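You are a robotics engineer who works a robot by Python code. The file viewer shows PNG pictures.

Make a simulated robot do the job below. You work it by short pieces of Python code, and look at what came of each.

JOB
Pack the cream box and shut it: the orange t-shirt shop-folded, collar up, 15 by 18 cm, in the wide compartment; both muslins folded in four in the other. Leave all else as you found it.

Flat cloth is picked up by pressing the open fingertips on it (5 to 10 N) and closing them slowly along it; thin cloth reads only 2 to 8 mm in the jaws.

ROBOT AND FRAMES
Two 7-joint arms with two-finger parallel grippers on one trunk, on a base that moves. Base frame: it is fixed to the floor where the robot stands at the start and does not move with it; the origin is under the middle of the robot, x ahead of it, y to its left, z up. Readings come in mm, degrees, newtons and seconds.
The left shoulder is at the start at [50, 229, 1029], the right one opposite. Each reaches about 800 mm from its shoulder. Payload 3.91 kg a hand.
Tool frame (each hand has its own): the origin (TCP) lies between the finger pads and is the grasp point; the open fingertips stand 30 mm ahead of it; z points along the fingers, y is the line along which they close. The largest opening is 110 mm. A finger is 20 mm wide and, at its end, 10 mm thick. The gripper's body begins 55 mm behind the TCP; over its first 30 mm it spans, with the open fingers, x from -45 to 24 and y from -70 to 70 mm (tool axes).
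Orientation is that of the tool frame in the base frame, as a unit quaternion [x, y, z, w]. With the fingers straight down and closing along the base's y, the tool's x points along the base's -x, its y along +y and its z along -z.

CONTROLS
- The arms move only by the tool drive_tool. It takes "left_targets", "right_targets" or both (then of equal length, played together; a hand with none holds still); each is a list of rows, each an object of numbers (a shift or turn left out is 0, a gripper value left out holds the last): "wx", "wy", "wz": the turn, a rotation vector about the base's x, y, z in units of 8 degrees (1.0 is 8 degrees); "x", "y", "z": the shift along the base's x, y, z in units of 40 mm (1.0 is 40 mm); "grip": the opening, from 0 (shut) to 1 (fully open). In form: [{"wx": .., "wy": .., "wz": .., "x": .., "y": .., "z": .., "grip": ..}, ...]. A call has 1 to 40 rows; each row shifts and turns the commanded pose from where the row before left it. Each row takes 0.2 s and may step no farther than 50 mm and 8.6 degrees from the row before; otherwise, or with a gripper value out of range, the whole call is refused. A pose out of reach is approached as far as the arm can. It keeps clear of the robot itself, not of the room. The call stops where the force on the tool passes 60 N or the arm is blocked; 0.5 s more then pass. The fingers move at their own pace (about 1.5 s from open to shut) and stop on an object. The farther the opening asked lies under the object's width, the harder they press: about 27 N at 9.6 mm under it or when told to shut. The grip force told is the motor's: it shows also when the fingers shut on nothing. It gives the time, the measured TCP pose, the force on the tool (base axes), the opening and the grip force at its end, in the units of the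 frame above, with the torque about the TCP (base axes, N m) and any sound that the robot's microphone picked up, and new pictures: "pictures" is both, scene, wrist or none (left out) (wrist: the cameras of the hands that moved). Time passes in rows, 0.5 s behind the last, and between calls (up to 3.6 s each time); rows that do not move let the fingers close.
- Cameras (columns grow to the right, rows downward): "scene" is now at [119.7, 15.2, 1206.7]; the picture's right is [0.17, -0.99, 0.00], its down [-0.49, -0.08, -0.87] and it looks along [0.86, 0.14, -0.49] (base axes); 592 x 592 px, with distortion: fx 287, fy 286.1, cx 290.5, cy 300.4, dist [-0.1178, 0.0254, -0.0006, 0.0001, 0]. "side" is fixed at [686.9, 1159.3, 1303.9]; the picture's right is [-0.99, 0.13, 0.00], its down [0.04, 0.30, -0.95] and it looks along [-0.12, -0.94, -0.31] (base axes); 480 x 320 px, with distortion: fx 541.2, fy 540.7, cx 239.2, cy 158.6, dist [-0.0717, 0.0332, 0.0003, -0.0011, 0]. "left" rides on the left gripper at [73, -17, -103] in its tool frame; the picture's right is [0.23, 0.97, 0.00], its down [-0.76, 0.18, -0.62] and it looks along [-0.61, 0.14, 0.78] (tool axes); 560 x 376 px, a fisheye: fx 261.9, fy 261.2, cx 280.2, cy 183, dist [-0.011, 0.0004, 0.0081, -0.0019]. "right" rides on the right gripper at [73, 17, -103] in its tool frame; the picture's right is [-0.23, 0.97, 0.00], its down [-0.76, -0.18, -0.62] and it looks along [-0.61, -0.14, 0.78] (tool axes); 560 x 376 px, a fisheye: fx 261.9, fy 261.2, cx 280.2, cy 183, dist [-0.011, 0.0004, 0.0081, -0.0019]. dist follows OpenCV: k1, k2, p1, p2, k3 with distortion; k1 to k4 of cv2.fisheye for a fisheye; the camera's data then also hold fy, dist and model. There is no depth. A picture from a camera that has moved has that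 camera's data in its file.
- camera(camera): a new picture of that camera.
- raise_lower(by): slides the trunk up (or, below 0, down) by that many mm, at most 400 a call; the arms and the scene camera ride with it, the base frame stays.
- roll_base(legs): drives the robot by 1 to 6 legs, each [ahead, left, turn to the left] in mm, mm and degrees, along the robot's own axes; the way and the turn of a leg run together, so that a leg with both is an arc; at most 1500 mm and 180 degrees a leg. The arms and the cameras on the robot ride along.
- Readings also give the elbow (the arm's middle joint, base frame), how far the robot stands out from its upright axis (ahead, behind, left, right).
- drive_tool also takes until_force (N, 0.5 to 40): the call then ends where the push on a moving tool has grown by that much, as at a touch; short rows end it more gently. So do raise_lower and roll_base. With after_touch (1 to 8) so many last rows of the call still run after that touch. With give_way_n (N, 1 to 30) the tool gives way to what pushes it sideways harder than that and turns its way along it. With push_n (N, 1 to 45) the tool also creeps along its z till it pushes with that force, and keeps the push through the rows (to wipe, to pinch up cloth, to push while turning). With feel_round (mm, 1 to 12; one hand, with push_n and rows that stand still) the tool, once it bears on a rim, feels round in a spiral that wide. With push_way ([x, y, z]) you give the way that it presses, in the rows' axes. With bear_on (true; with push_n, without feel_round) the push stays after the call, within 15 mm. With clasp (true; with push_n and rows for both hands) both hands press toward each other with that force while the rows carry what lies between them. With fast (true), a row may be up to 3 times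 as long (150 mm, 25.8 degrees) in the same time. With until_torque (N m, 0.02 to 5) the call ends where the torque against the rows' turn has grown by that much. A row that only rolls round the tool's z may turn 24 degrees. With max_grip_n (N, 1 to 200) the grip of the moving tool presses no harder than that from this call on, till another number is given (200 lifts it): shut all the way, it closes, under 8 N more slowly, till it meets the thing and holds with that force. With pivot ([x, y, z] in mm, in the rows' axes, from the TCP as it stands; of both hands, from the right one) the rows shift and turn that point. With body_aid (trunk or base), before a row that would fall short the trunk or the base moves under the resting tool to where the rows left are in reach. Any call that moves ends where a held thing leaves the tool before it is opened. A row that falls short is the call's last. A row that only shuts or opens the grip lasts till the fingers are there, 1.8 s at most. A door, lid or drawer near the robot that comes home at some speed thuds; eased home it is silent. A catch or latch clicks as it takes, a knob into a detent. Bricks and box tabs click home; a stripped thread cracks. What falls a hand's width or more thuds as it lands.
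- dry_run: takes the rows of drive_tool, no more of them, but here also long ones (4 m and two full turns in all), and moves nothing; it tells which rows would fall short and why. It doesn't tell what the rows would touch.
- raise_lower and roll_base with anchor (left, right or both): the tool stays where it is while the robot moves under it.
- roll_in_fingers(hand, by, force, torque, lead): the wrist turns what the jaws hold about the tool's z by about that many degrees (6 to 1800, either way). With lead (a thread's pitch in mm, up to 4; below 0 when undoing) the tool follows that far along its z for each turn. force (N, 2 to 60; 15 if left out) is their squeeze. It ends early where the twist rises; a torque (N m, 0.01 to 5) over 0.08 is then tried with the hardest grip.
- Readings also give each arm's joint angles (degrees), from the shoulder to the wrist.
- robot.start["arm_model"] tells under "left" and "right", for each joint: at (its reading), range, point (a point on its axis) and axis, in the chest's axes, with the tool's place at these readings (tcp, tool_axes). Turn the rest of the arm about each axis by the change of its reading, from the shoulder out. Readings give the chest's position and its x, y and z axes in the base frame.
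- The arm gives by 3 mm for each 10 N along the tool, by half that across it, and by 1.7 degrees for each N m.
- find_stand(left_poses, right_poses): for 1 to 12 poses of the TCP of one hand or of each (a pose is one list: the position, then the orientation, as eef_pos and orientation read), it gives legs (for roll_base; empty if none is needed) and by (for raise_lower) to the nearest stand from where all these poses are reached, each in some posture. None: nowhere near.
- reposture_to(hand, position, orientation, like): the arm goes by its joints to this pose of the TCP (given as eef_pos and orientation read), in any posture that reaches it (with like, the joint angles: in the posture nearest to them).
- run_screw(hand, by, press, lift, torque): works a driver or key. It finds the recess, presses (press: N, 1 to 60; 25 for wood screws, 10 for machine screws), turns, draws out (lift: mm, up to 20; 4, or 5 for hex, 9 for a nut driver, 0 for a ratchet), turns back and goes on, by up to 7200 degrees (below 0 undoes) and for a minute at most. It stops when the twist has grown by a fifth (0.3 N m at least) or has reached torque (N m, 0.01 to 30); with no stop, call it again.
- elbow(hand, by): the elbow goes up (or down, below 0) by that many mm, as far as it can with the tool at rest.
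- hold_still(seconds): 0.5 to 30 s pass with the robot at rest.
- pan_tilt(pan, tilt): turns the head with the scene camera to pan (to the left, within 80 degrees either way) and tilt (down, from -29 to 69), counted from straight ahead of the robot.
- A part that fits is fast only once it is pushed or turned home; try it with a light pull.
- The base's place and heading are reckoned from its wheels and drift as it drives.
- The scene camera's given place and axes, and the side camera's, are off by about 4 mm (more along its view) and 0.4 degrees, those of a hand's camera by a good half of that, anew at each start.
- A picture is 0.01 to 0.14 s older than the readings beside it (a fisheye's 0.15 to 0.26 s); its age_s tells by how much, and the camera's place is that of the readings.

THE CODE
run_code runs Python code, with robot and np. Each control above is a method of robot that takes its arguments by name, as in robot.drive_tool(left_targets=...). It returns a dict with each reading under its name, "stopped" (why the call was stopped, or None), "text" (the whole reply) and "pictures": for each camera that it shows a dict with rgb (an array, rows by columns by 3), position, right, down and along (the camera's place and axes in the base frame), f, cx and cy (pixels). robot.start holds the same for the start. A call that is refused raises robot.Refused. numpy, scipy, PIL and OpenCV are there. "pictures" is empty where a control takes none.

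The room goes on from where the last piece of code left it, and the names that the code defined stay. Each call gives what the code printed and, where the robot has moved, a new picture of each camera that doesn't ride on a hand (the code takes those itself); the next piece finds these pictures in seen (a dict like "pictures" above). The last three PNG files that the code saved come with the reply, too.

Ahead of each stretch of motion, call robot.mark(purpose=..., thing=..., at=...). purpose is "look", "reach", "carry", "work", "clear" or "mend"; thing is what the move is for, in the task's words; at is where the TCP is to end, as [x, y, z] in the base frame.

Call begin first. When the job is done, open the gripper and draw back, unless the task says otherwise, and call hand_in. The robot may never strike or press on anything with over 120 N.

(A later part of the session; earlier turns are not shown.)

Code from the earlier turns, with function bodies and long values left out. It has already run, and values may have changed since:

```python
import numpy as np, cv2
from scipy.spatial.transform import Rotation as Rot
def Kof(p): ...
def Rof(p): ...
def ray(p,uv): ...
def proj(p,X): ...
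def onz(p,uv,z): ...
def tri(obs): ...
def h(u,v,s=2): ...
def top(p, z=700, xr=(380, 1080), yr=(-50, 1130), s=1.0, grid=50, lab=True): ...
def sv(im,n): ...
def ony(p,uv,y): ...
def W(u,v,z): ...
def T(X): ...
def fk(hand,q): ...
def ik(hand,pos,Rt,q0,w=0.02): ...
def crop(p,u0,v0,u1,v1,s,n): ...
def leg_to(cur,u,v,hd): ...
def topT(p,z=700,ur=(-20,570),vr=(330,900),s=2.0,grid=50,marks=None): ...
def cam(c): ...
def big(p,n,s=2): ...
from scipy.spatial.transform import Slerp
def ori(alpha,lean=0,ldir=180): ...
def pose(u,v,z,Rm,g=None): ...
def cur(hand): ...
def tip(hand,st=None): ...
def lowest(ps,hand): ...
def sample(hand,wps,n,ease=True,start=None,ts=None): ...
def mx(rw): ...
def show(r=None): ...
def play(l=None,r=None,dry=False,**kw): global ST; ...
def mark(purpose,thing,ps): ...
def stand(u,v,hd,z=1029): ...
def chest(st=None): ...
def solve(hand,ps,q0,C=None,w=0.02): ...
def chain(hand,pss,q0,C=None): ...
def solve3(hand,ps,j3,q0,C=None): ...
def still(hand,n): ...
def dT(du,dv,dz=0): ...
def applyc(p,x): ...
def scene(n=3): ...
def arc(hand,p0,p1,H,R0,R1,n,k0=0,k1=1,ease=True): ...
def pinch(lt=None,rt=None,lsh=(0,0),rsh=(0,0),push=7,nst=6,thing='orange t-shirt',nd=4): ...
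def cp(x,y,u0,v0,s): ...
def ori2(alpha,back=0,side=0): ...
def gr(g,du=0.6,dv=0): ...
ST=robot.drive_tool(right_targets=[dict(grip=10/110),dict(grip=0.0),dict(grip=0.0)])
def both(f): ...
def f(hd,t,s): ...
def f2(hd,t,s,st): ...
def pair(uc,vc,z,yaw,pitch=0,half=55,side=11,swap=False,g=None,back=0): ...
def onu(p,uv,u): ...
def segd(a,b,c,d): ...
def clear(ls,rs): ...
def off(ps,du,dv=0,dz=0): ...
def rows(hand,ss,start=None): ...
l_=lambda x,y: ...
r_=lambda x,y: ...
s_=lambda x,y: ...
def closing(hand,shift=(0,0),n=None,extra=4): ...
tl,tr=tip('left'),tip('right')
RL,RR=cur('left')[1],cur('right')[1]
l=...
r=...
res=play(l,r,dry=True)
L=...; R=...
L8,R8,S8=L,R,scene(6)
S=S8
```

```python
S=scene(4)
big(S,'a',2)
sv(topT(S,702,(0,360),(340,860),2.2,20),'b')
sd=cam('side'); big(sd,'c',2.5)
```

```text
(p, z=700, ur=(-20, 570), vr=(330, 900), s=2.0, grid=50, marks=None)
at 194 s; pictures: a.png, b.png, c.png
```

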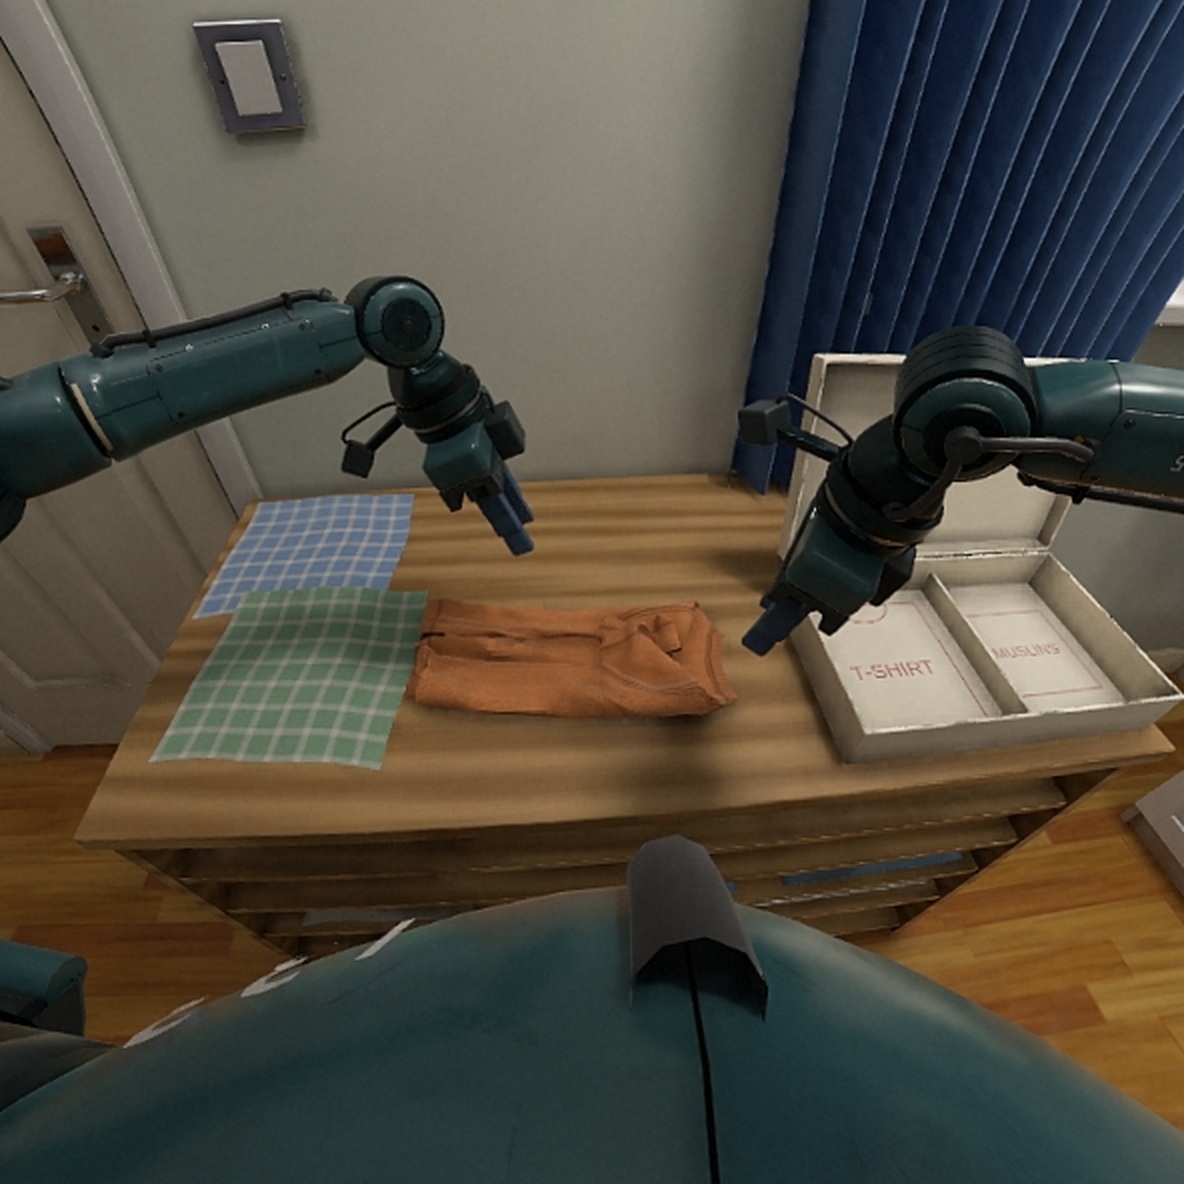

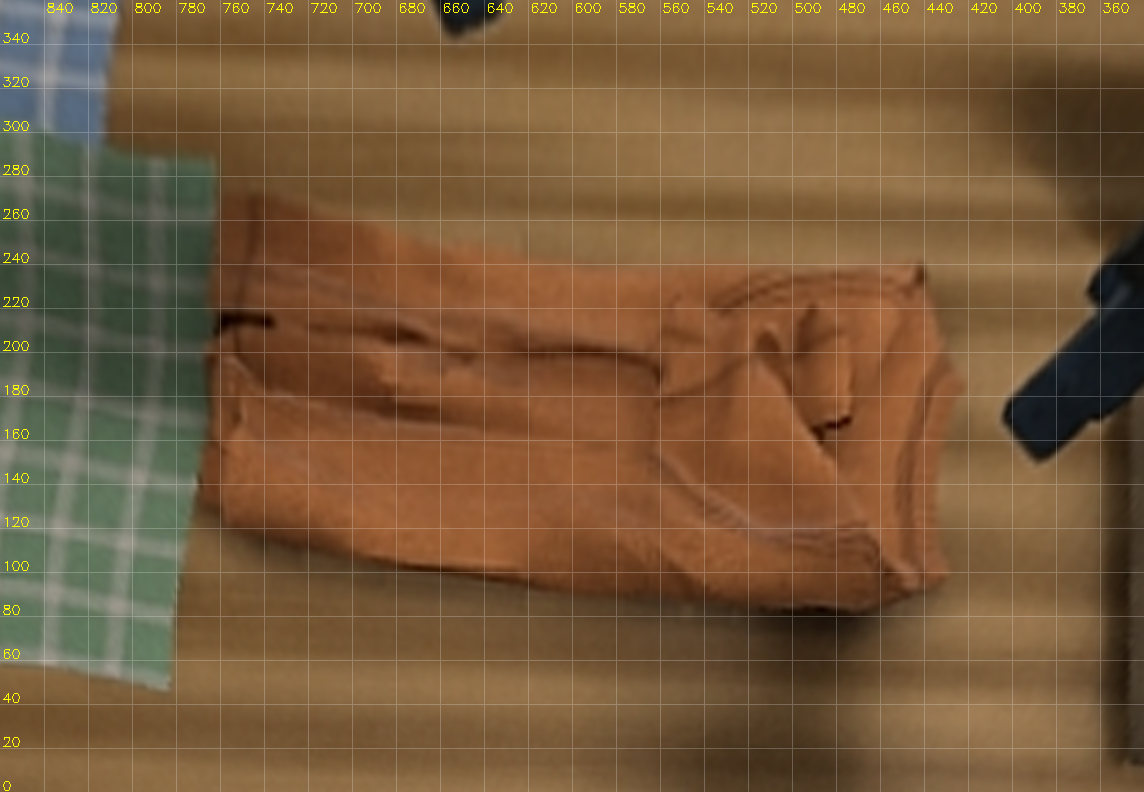

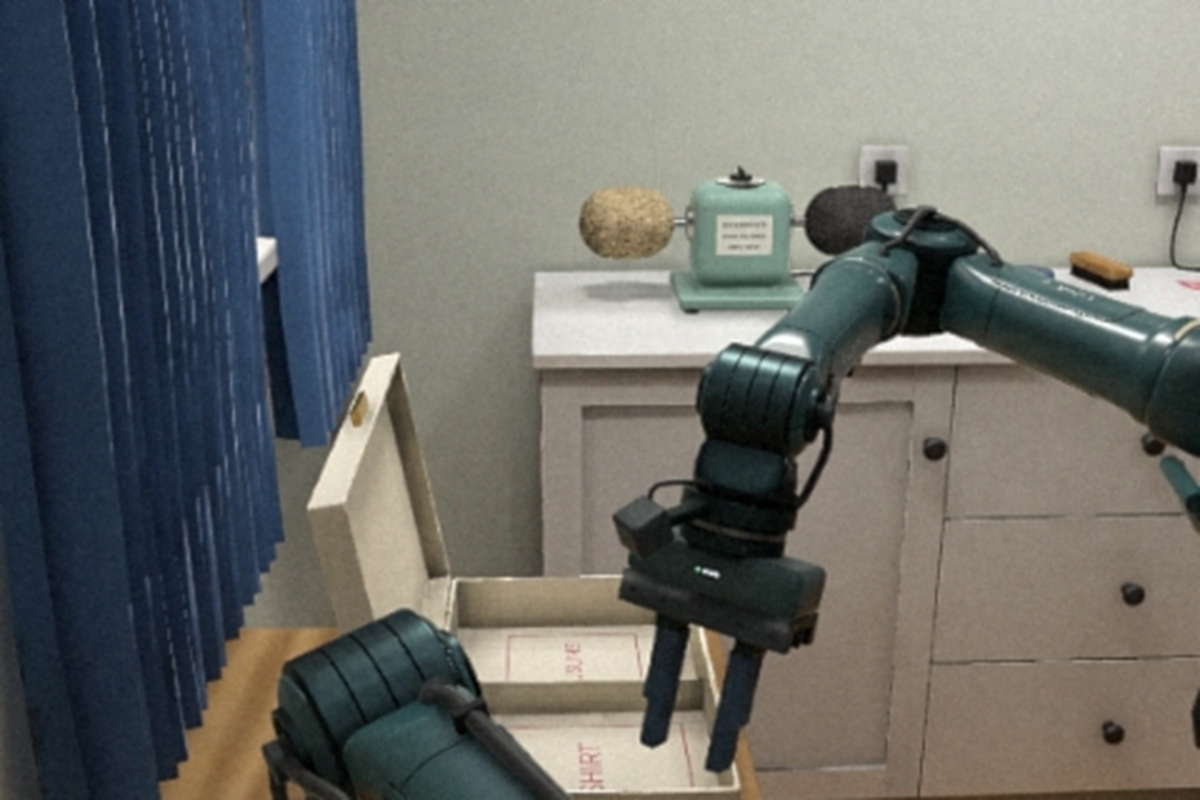

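```python
L=cam('left'); R=cam('right')
big(L,'a',2.2); big(R,'b',2.2)
sv(np.vstack([topT(L,705,(40,300),(390,800),2.6,20),topT(R,703,(40,300),(390,800),2.6,20)]),'c')
show()
```

```text
t 194.3 stopped None []
left tip [214. 640. 840.] F [0.6, -0.3, 0.7] w 33.8 gf 0.2 q [91.1, 39.3, -89.0, 87.5, 102.5, -72.8, -32.7] elb [  44.  970. 1034.]
right tip [ 69.6 449.7 845.2] F [0.1, -0.1, 0.2] w 34.1 gf 0.1 q [102.5, 43.6, -99.2, 117.5, -87.5, 69.5, 7.1] elb [-133.  150. 1077.]
chest z 1028.6
at 194 s; pictures: a.png, b.png, c.png
```

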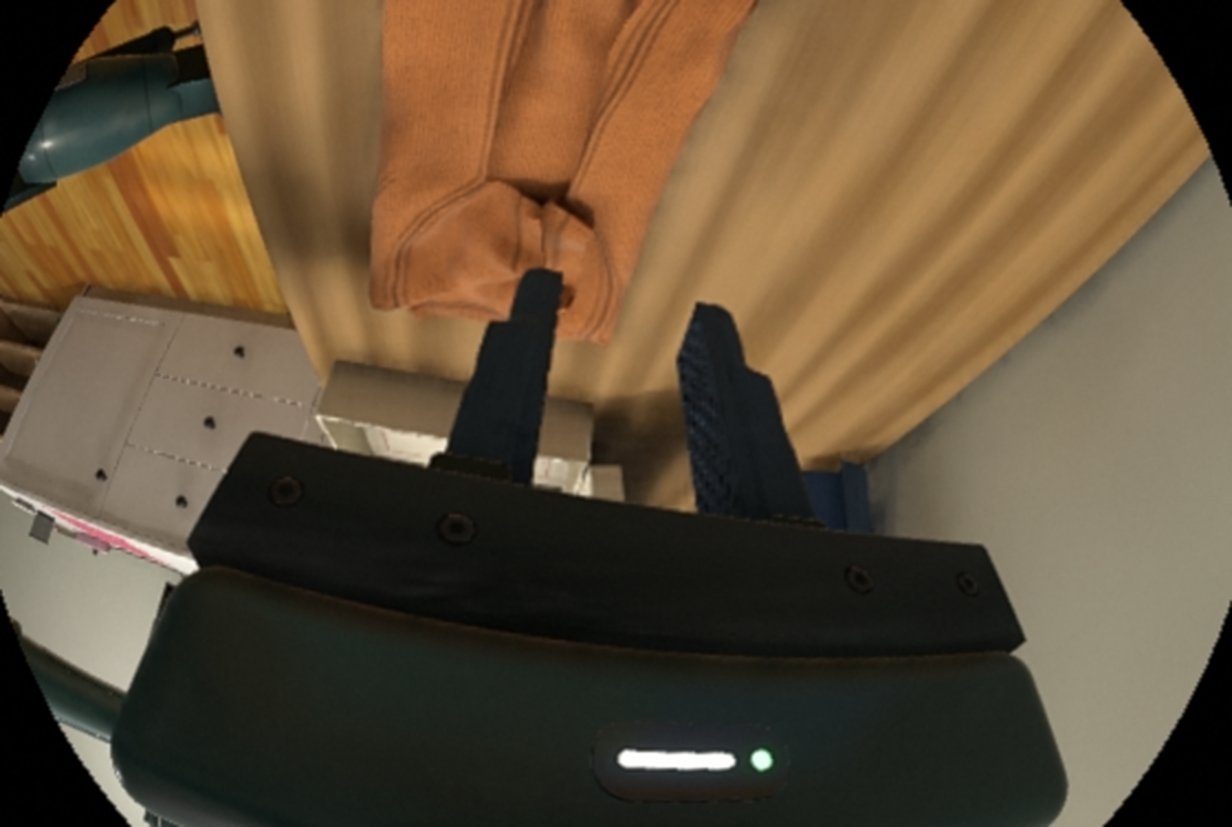

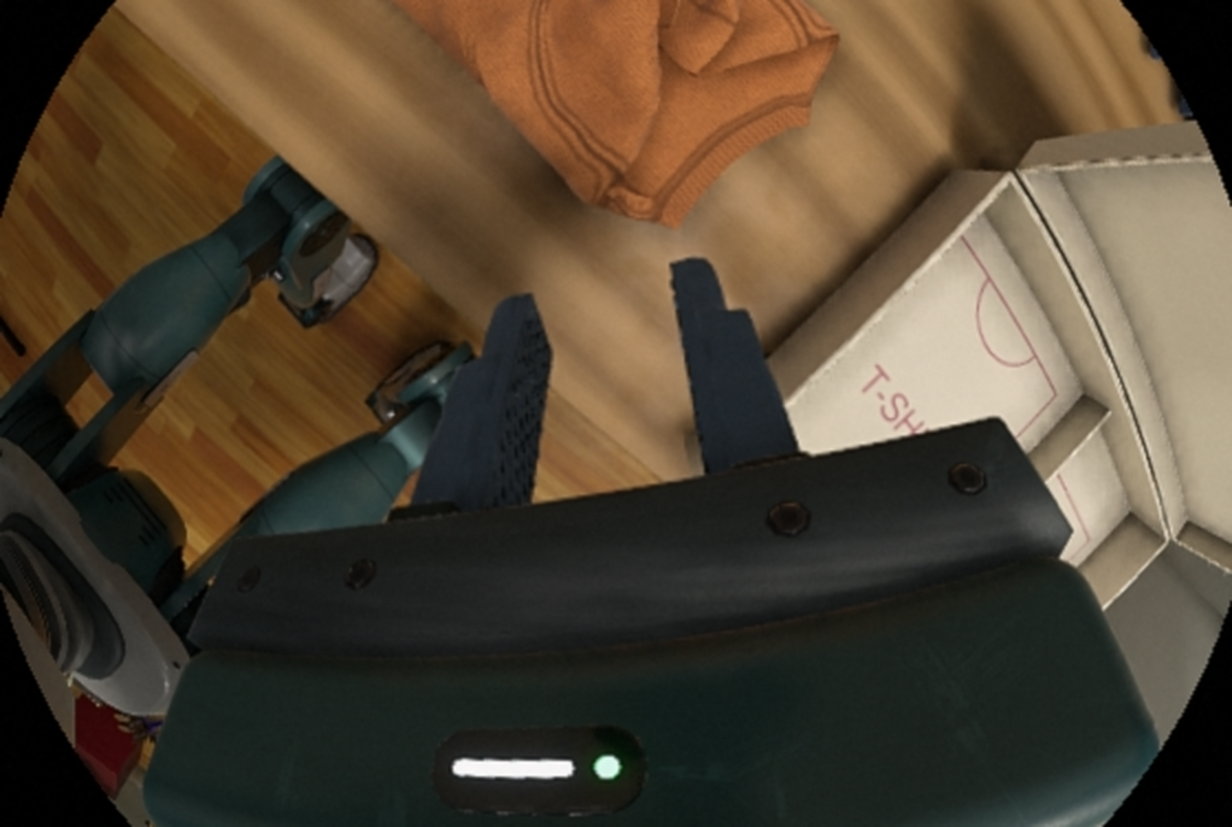

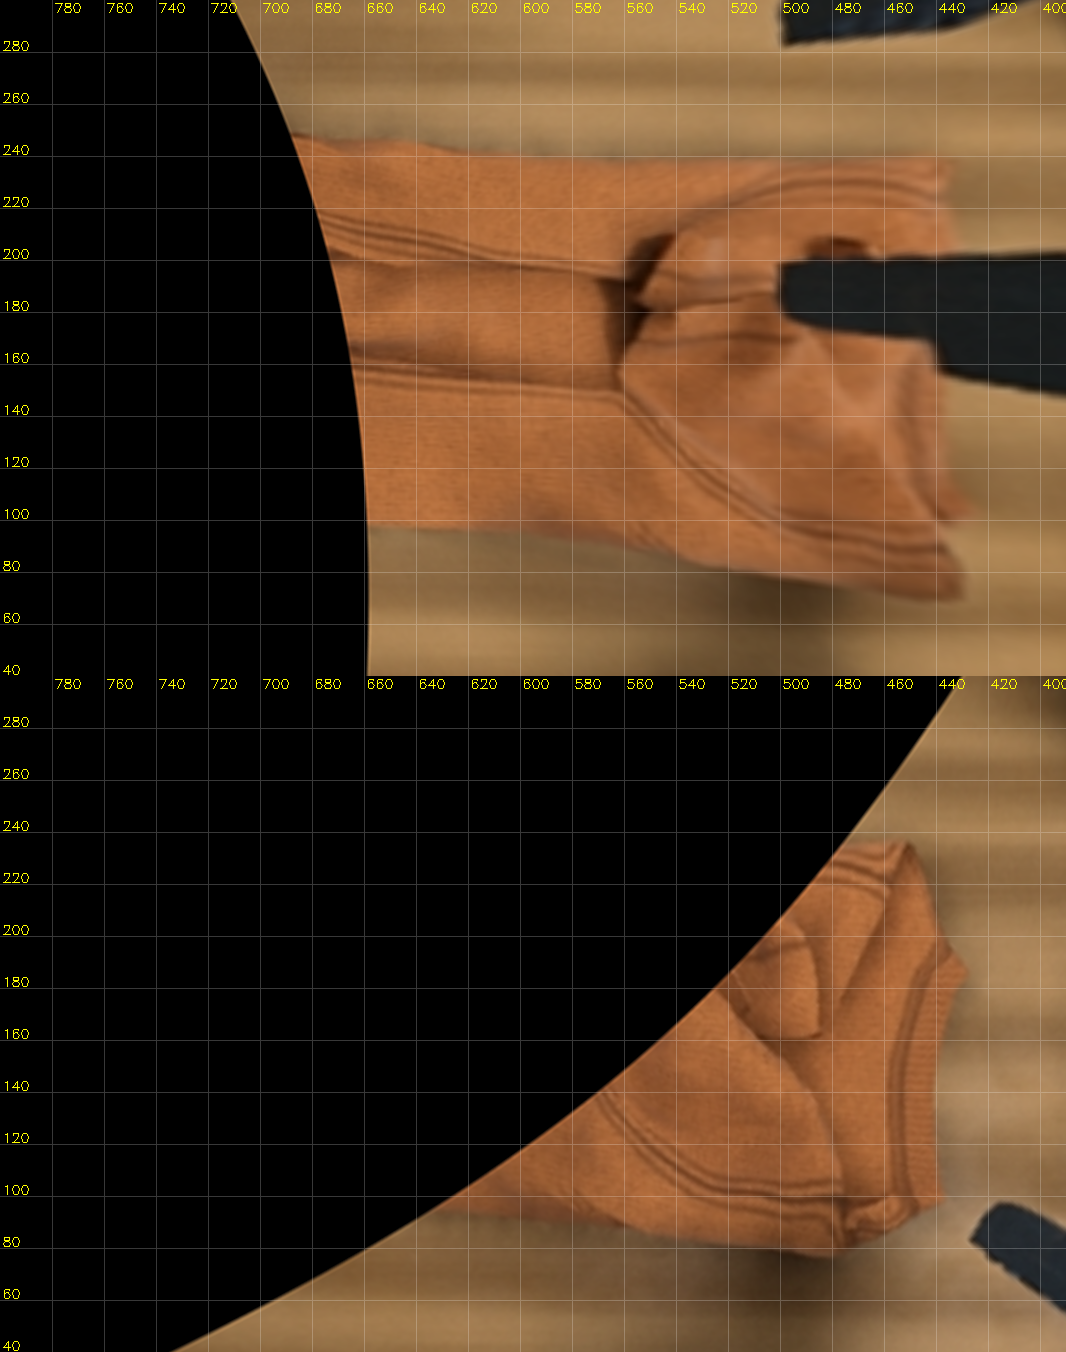

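```python
def cloud(ps,hand):
    p,Rm,_=ps; cy=-17 if hand=='left' else 17
    c=[[x,y,z] for x in np.linspace(-45,24,6) for y in np.linspace(-70,70,11) for z in(-55,-70,-85)]
    c+=[[45*np.cos(a),45*np.sin(a),z] for a in np.linspace(0,6.28,16) for z in(-100,-120,-140,-160,-180,-200)]
    c+=[[-70+a,b,z] for a in (0,20) for b in(-25,0,25) for z in (-90,-110,-135)]
    c+=[[73+a,cy+b,-103+d] for a in(-22,0,22) for b in(-22,0,22) for d in(-25,0,15)]
    return p+Rm.apply(c)
from scipy.spatial.distance import cdist
def hh(l,r): return cdist(cloud(l,'left'),cloud(r,'right')).min()
ql,qr=ST['left_joint angles'],ST['right_joint angles']
for side in (0,10,20,30):
  for back in (0,-8):
    ps=pose(226,457,703,ori2(90,back,side)); print('L0',side,back,end=' '); chain('left',[ps],ql)
for side in (20,35,50):
  for back in (0,-8):
    ps=pose(250,760,715,ori2(90,back,side)); print('L1',side,back,end=' '); chain('left',[ps],ql)
for side in (-30,-15,0):
    ps=pose(90,472,700,ori2(90,14,side)); print('R0',side,end=' '); chain('right',[ps],qr)
for side in (-15,0,15,30):
    ps=pose(118,770,715,ori2(90,14,side)); print('R1',side,end=' '); chain('right',[ps],qr)
```

```text
L0 0 0 left [ 80. -22. -97.  13.  91. -80. -44.] err 0.7 elb [  6. 656. 975.] wrist [225. 458. 923.] d 611
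L0 0 -8 left [ 79. -22. -92.   9.  91. -83. -48.] err 17.7 elb [  6. 656. 975.] wrist [238. 472. 924.] d 611
L0 10 0 left [ 81.  -6. -97.  39.  95. -71. -35.] err 0.0 elb [ 47. 730. 977.] wrist [226. 495. 920.] d 589
L0 10 -8 left [ 79. -19. -92.   8. 100. -79. -52.] err 1.7 elb [ 13. 667. 972.] wrist [254. 496. 918.] d 611
L0 20 0 left [ 79.   2. -95.  50.  96. -62. -34.] err 0.0 elb [ 59. 775. 968.] wrist [226. 532. 910.] d 570
L0 20 -8 left [ 78.  -4. -91.  35. 103. -70. -44.] err 0.0 elb [ 49. 745. 963.] wrist [255. 532. 908.] d 594
L0 30 0 left [ 76.   9. -91.  57.  98. -54. -38.] err 0.0 elb [ 61. 811. 952.] wrist [226. 567. 894.] d 556
L0 30 -8 left [ 75.   4. -88.  45. 105. -62. -45.] err 0.0 elb [ 57. 788. 947.] wrist [253. 567. 892.] d 579
L1 20 0 left [ 79.  48. -92.  78. 101. -66. -54.] err 0.0 elb [  16. 1013.  985.] wrist [250. 835. 922.] d 500
L1 20 -8 left [ 78.  43. -91.  68. 107. -74. -58.] err 0.0 elb [ 29. 991. 980.] wrist [279. 835. 920.] d 529
L1 35 0 left [ 70.  52. -84.  75. 114. -61. -68.] err 0.0 elb [  -4. 1033.  962.] wrist [250. 886. 895.] d 509
L1 35 -8 left [ 71.  48. -83.  66. 117. -70. -68.] err 0.0 elb [  10. 1012.  957.] wrist [275. 886. 893.] d 533
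L1 50 0 left [ 60.  53. -73.  69. 127. -62. -84.] err 0.0 elb [ -20. 1038.  931.] wrist [250. 928. 856.] d 526
L1 50 -8 left [ 61.  49. -73.  62. 128. -70. -80.] err 0.0 elb [  -7. 1021.  929.] wrist [270. 928. 855.] d 544
R0 -30 right [  80.   45. -104.  107.  -92.   40.  -47.] err 0.0 elb [-140.  145.  982.] wrist [ 44. 362. 885.] d 397
R0 -15 right [  88.   37. -111.  110. -106.   50.  -25.] err 0.0 elb [-104.  173. 1012.] wrist [ 39. 415. 906.] d 384
R0 0 right [  92.   27. -114.  109. -111.   64.  -12.] err 0.0 elb [ -68.  216. 1031.] wrist [ 37. 472. 913.] d 388
R1 -15 right [  86.  -16. -106.   71. -101.   57.  -10.] err 0.0 elb [ -19.  436. 1001.] wrist [ 67. 713. 921.] d 519
R1 0 right [  72.  -22.  -90.   63. -121.   83.  -15.] err 10.5 elb [-38. 473. 942.] wrist [ 60. 756. 928.] d 541
R1 15 right [  71.  -22.  -90.   66. -127.   91.  -13.] err 50.4 elb [-40. 473. 936.] wrist [ 46. 761. 926.] d 534
R1 30 right [  69.  -22.  -90.   67. -132.   99.  -13.] err 90.3 elb [-44. 474. 926.] wrist [ 35. 764. 917.] d 530
at 194 s; pictures: none, as the robot has not moved
```

```python
def feas(hand,u,v,z,alpha,back,C,sides=range(-45,61,5)):
    ok=[]
    q0={'left':[85,30,-95,80,100,-65,-40],'right':[88,20,-105,90,-100,55,-20]}[hand]
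    for s in sides:
        q,e,pts=solve(hand,pose(u,v,z,ori2(alpha,back,s)),q0,C)
        if e<1 and np.linalg.norm(pts[5]-pts[1])<597 and q[1]>-20: ok.append(s)
    return (min(ok),max(ok)) if ok else None
print('seq1')
for b in [(-330,760,0),(-330,800,0),(-330,780,5),(-330,820,-3)]:
    C=stand(*b)
    print(b,'Lmid',feas('left',238,620,805,90,0,C),'Rmid',feas('right',103,630,805,90,14,C),'Lend',feas('left',250,760,715,90,-3,C),'Rend',feas('right',118,770,715,90,14,C),'Rsweep',feas('right',125,815,710,90,14,C),'| carry Rfar',feas('right',255,735,702,90,-6,C),'Lnear',feas('left',115,755,702,90,14,C))
print('seq2')
for b in [(-330,660,8),(-330,680,5),(-330,640,12),(-330,700,5)]:
    C=stand(*b)
    print(b,'R0',feas('right',226,457,702,90,-3,C),'L0',feas('left',90,472,702,90,14,C),'Rend',feas('right',250,760,715,90,0,C),'Lend',feas('left',118,770,715,90,14,C),'Rsweep',feas('right',255,800,710,90,0,C))
```

```text
seq1
(-330, 760, 0) Lmid (20, 60) Rmid (-45, 60) Lend (0, 60) Rend (-45, 40) Rsweep (-45, 25) | carry Rfar (-45, -10) Lnear (-40, 60)
(-330, 800, 0) Lmid (35, 60) Rmid (-45, 60) Lend (10, 60) Rend (-45, 50) Rsweep (-45, 35) | carry Rfar (-45, 0) Lnear (-30, 60)
(-330, 780, 5) Lmid (40, 60) Rmid (-45, 60) Lend (25, 60) Rend (-45, 55) Rsweep (-45, 40) | carry Rfar (-45, 10) Lnear (-25, 60)
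(-330, 820, -3) Lmid (35, 60) Rmid (-45, 60) Lend (10, 60) Rend (-45, 50) Rsweep (-45, 35) | carry Rfar (-45, -5) Lnear (-30, 60)
seq2
(-330, 660, 8) R0 (-45, 60) L0 (15, 60) Rend (-45, -5) Lend (-45, 60) Rsweep (-45, -20)
(-330, 680, 5) R0 (-45, 60) L0 (15, 60) Rend (-45, -5) Lend (-45, 60) Rsweep (-45, -20)
(-330, 640, 12) R0 (-45, 60) L0 (15, 60) Rend (-45, 0) Lend (-45, 60) Rsweep (-45, -15)
(-330, 700, 5) R0 (-45, 60) L0 (20, 60) Rend (-45, 0) Lend (-45, 60) Rsweep (-45, -15)
at 194 s; pictures: none, as the robot has not moved
```

```python
RL=ori2(90,-8,25); RR=ori2(90,14,-20)
lt=pose(236,478,738,RL,30); rt=pose(74,476,748,RR,36)
ls=sample('left',[lt],8); rs=sample('right',[rt],8)
print([round(hh(a,b)) for a,b in zip(ls,rs)])
print(hh(pose(224-6,464,700,RL),pose(94,487,700,RR)))
clear(ls[-1:],rs[-1:])
res=play(ls,rs,dry=True)
if 'every row' in res['text']:
    mark('reach','orange t-shirt',lt)
    play(ls,rs)
    L=cam('left'); R=cam('right')
    big(L,'a',2.2); big(R,'b',2.2)
    sv(np.vstack([topT(L,704,(140,300),(390,600),4,10),topT(R,701,(30,190),(390,600),4,10)]),'c')
```

```text
[137, 127, 107, 87, 83, 64, 59, 60]
19.957778509322736
[ 80.   5. -89.  46. 105. -69. -42.] 0 [  91.   43. -106.  116. -100.   52.  -28.] 0 fore-L/hand-R 264.0 hand-L/fore-R 280.0 fore/fore 292.0 up 375.0 458.0
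{'left_targets': (np.float64(37.0), np.float64(1.6)), 'right_targets': (np.float64(19.5), np.float64(7.1))} lowest body [795, 794]
every row is in reach
{'left_targets': (np.float64(37.0), np.float64(1.6)), 'right_targets': (np.float64(19.5), np.float64(7.1))} lowest body [795, 794]
t 196.3 stopped None []
left tip [236.2 478.3 737.3] F [0.6, -0.1, 0.2] w 30.7 gf 0.0 q [79.9, 5.3, -89.4, 45.4, 106.0, -68.7, -42.4] elb [ 63. 791. 975.]
right tip [ 74.5 475.6 747.4] F [0.3, 0.0, 0.2] w 37.1 gf 0.0 q [89.8, 43.0, -105.5, 115.4, -99.8, 51.9, -28.8] elb [-127.  152. 1023.]
chest z 1029.6
wall s 0.6
at 196 s; pictures: scene, side, a.png, b.png, c.png
```

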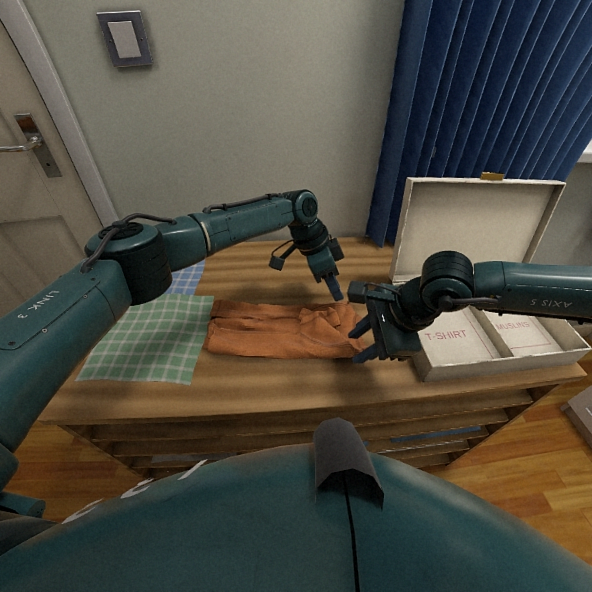

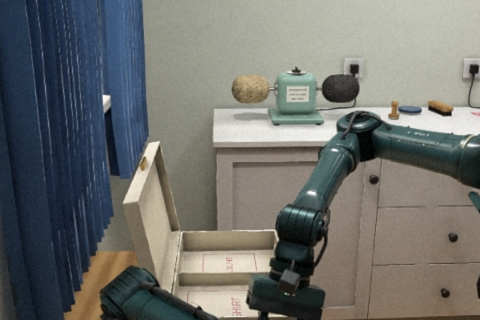

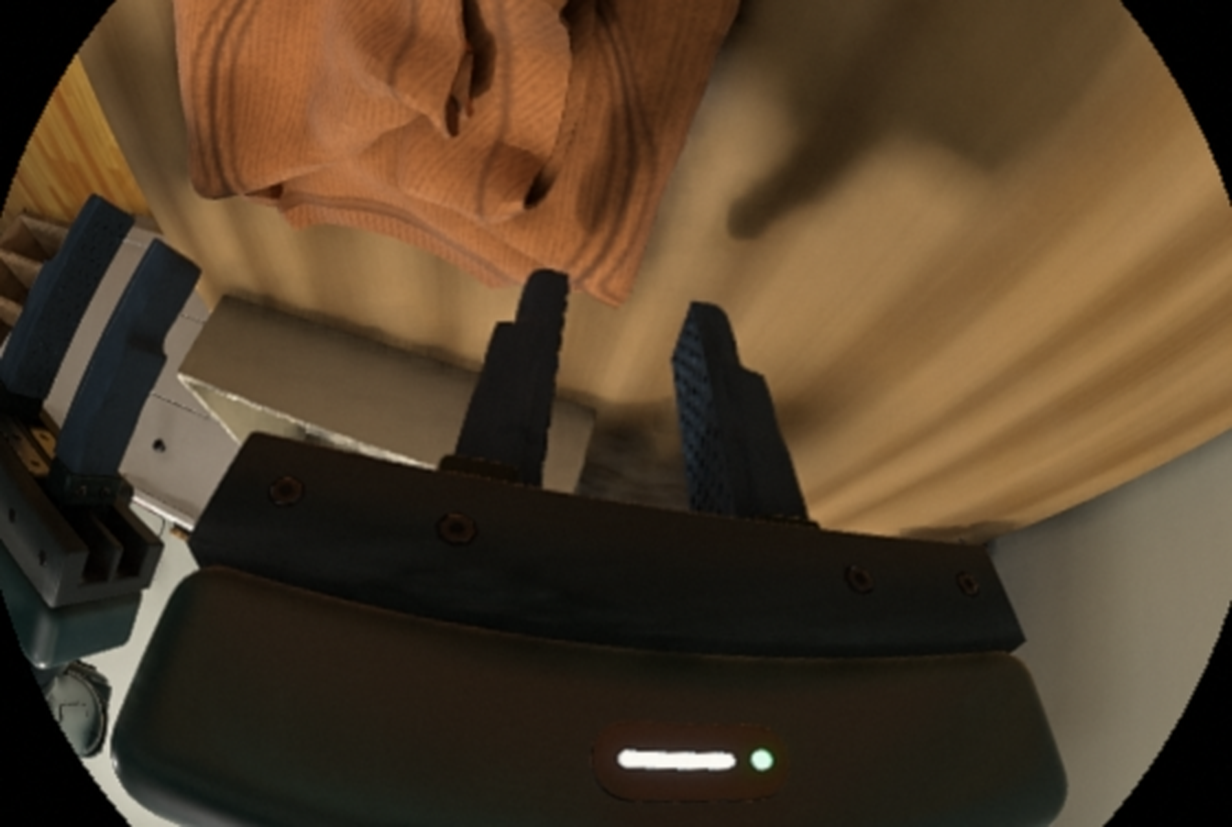

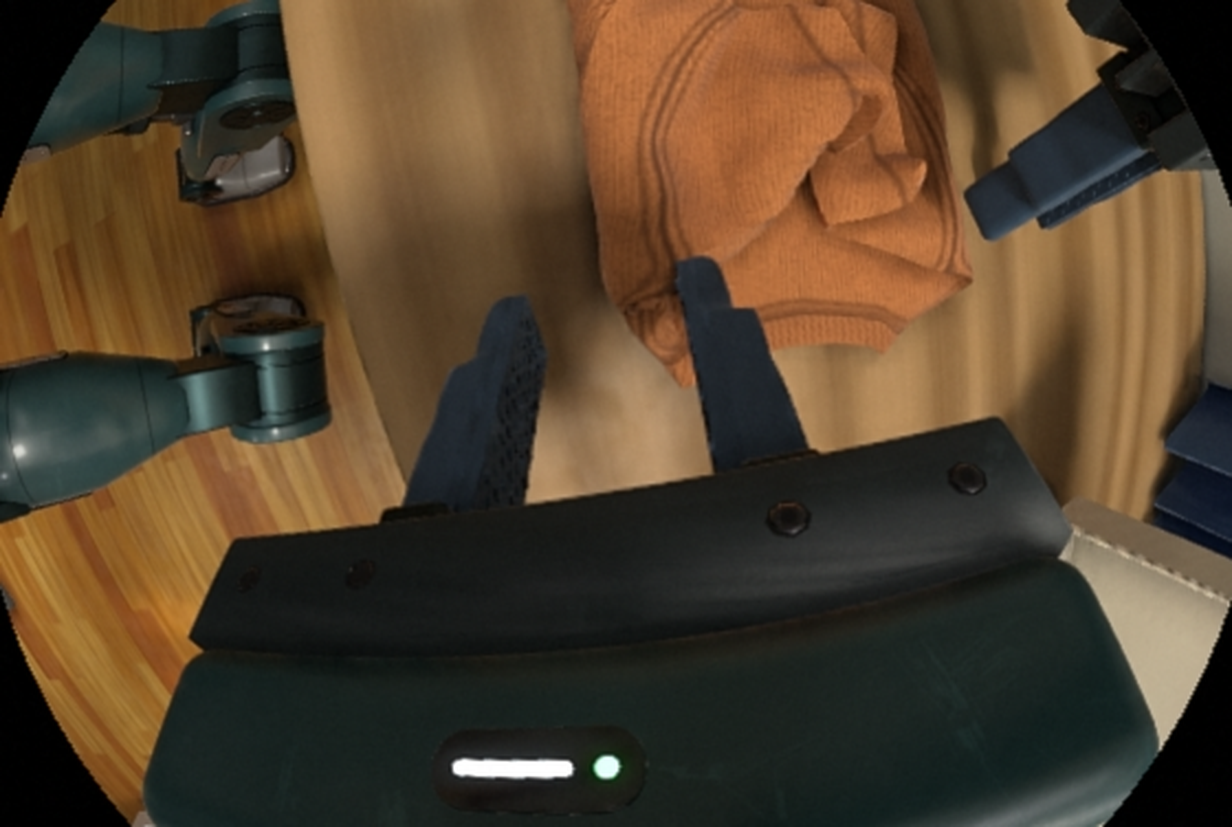

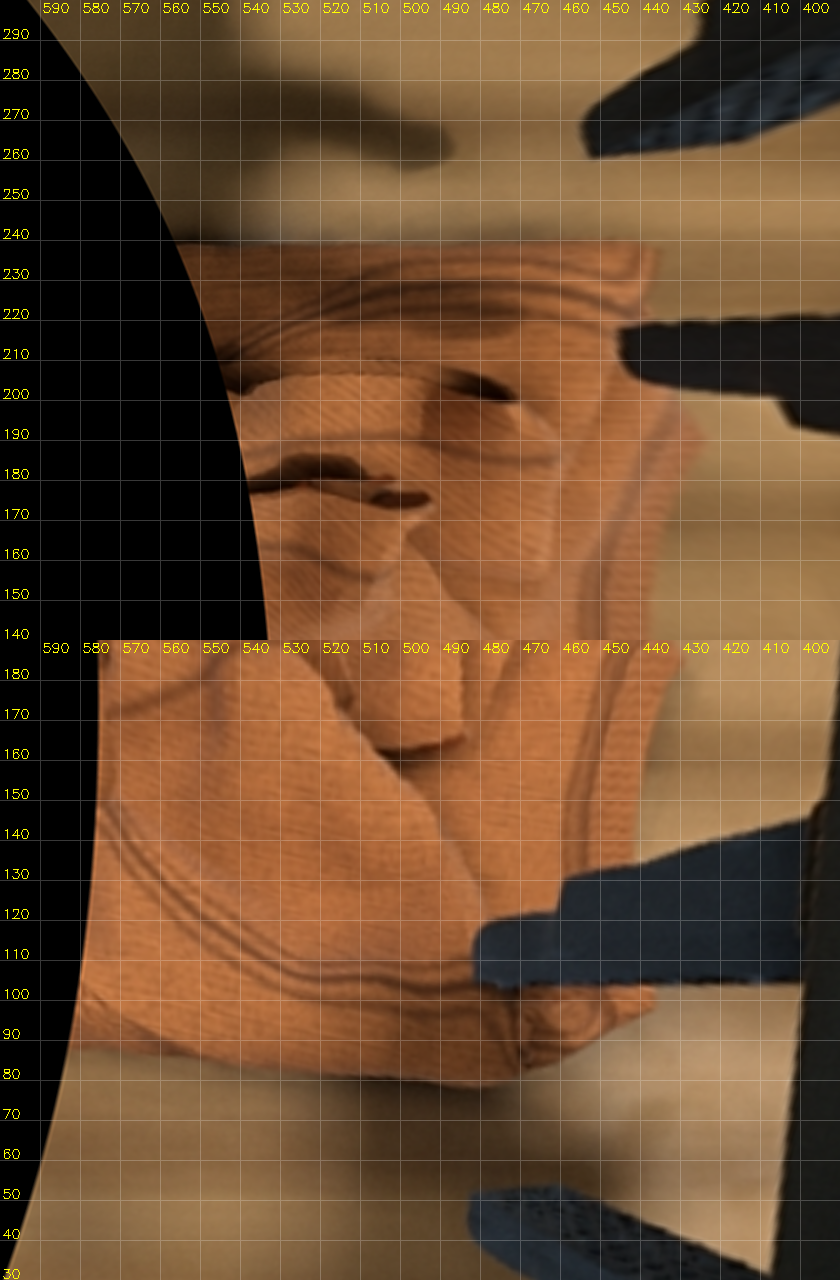

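```python
lt=pose(235,459,717,RL,30); rt=pose(82,484,718,RR,36)
pinch(lt,rt,(-13,0,-1.5),(14,0,-3.5),push=7,nst=6,nd=3)
L=cam('left'); R=cam('right')
big(L,'a',2.2); big(R,'b',2.2)
S=scene(3); crop(S,180,230,440,400,4,'c')
```

```text
{'left_targets': (np.float64(14.0), np.float64(0.2)), 'right_targets': (np.float64(15.7), np.float64(0.2))} lowest body [774, 764]
t 197.3 stopped None []
left tip [235.2 459.4 717.2] F [0.2, 0.2, 0.4] w 30.7 gf 0.1 q [77.9, 0.2, -89.2, 38.3, 105.3, -67.7, -45.4] elb [ 56. 764. 965.]
right tip [ 82.2 483.8 718.1] F [0.4, -0.2, 0.4] w 37.1 gf 0.1 q [86.1, 40.1, -106.6, 112.1, -103.9, 49.4, -27.8] elb [-116.  162. 1007.]
chest z 1029.6
wall s 1.2
{'left_targets': (np.float64(1.9), np.float64(0.0)), 'right_targets': (np.float64(2.1), np.float64(0.0))} lowest body [772, 760]
t 200.9 stopped None []
left tip [223.6 459.3 708.1] F [1.8, -0.3, 6.1] w 5.0 gf 4.4 q [76.7, 2.3, -89.5, 43.6, 103.5, -65.7, -42.1] elb [ 57. 776. 958.]
right tip [ 94.7 483.8 703.8] F [-3.7, -1.5, 7.7] w 6.7 gf 3.2 q [84.2, 38.4, -106.5, 107.7, -102.8, 48.2, -30.8] elb [-110.  169.  998.]
chest z 1029.4
wall s 10.2
at 201 s; pictures: scene, side, a.png, b.png, c.png
```

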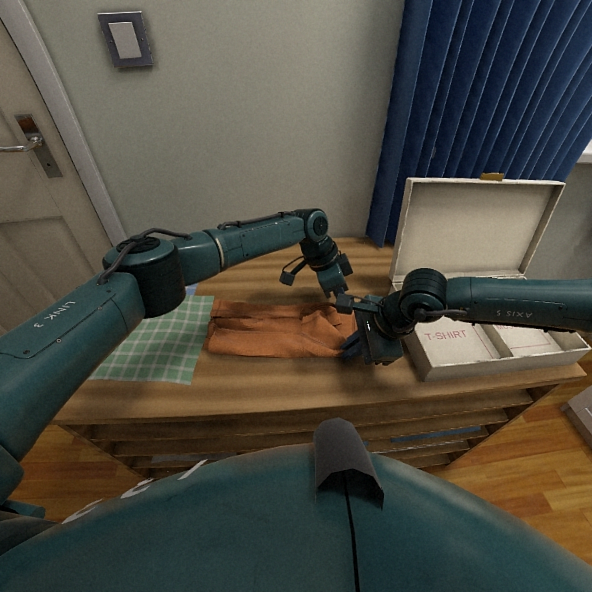

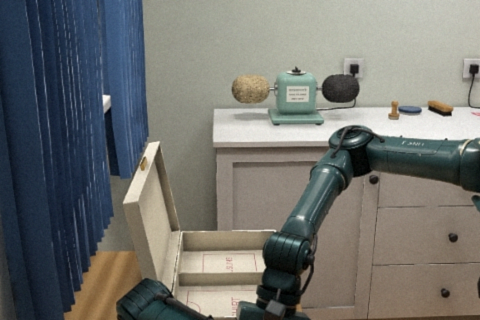

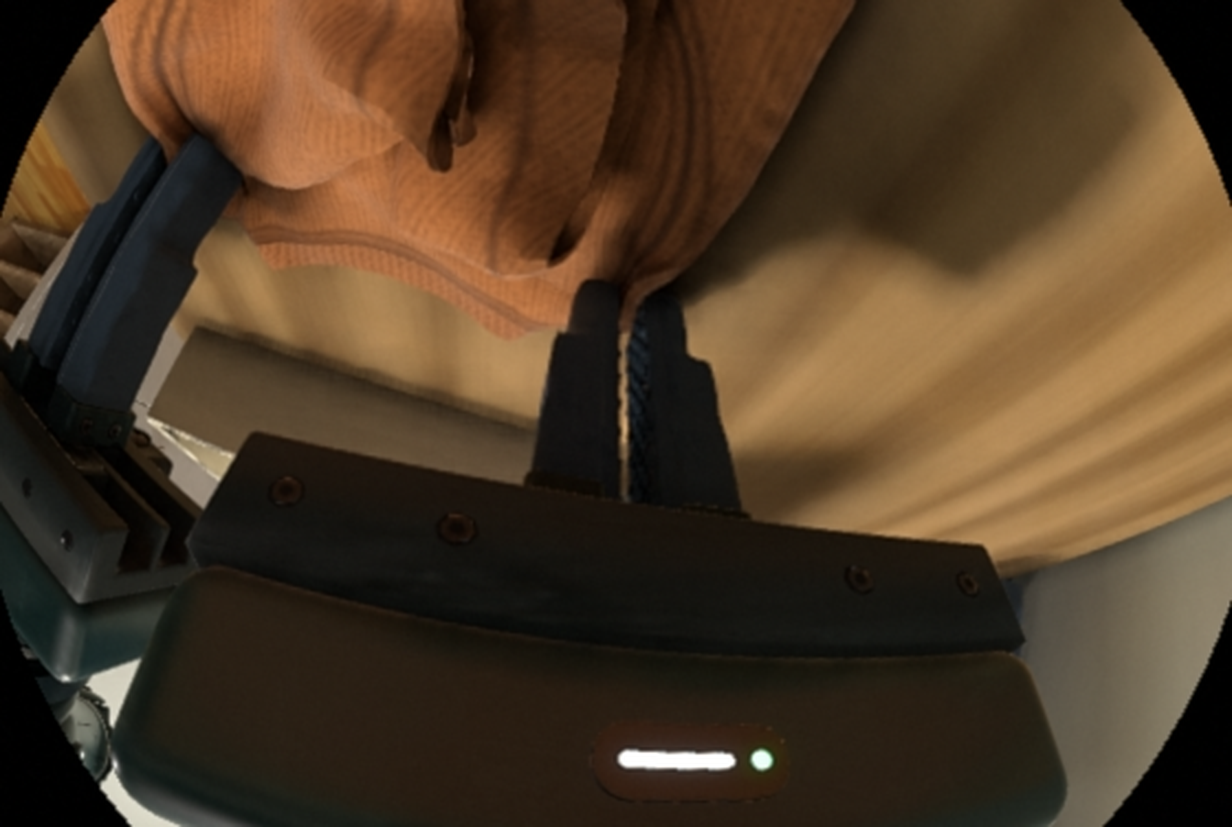

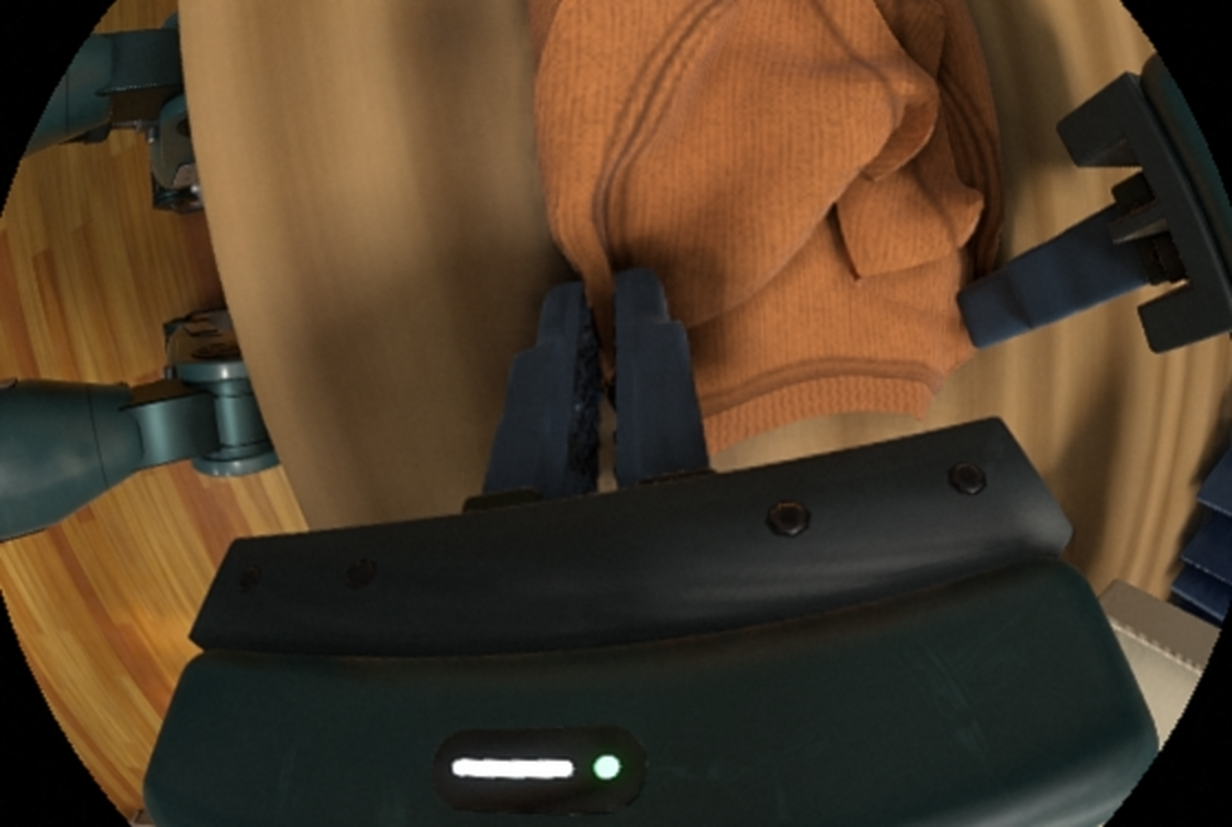

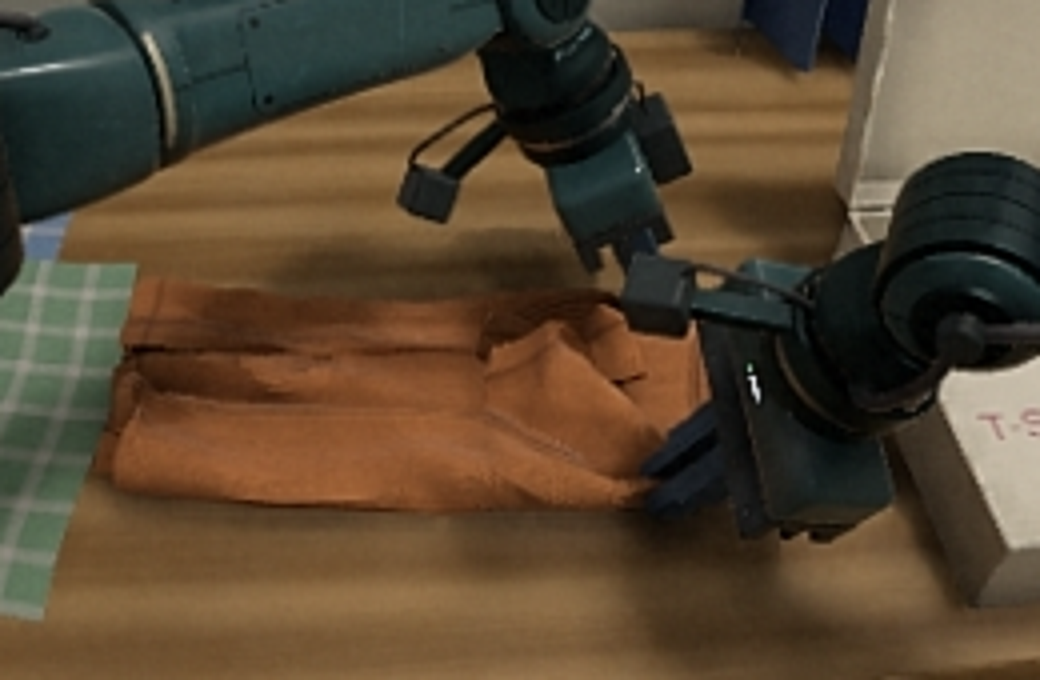

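```python
RL1=ori2(83,-6,42); RR1=ori2(83,20,32)
RLm=ori2(86,-7,33); RRm=ori2(86,21,2)
pl0=tip('left'); pr0=tip('right')
def half(hand,p0,p1,H,R0,Rm_,k1,n):
    ss=arc(hand,p0,p1,H,R0,R0,n,0,k1)
    sl=Slerp([0,1],Rot.concatenate([R0,Rm_])); out=[]
    for i,s in enumerate(ss):
        t=T(s[0]+30*s[1].apply([0,0,1])); out.append(pose(*t,sl((i+1)/n)))
    return out
ls=half('left',pl0,(259,722,720),102,cur('left')[1],RLm,0.56,11)
rs=half('right',pr0,(129,732,718),98,cur('right')[1],RRm,0.56,11)
print([round(hh(off(a,-7),b)) for a,b in zip(ls,rs)])
clear(ls[-1:],rs[-1:])
res=play(ls,rs,dry=True)
if 'every row' in res['text']:
    mark('work','orange t-shirt',ls[-1])
    lr=rows('left',ls); rr=rows('right',rs); lr[0]['grip']=0; rr[0]['grip']=0
    ST=robot.drive_tool(left_targets=lr,right_targets=rr); show()
    L=cam('left'); R=cam('right')
    big(L,'a',2.2); big(R,'b',2.2)
    S=scene(3); crop(S,160,200,420,400,4,'c')
```

```text
[18, 19, 19, 20, 21, 22, 23, 24, 25, 26, 26]
[ 82.  33. -82.  71. 110. -72. -48.] 0 [ 100.    1. -103.   96. -102.   77.    2.] 0 fore-L/hand-R 220.0 hand-L/fore-R 242.0 fore/fore 231.0 up 284.0 457.0
{'left_targets': (np.float64(28.2), np.float64(0.8)), 'right_targets': (np.float64(27.6), np.float64(2.1))} lowest body [773, 759]
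every row is in reach
t 203.6 stopped None []
left tip [242.4 612.  810.7] F [0.5, -0.3, 0.2] w 3.0 gf 26.9 q [81.0, 33.7, -81.1, 72.0, 109.4, -71.5, -47.7] elb [ 52. 943. 990.]
right tip [115.5 627.2 806.4] F [-0.1, 0.4, 0.2] w 4.5 gf 26.9 q [99.1, 0.9, -101.9, 96.3, -103.9, 77.9, 2.0] elb [ -21.  348. 1074.]
chest z 1028.7
at 204 s; pictures: scene, side, a.png, b.png, c.png
```

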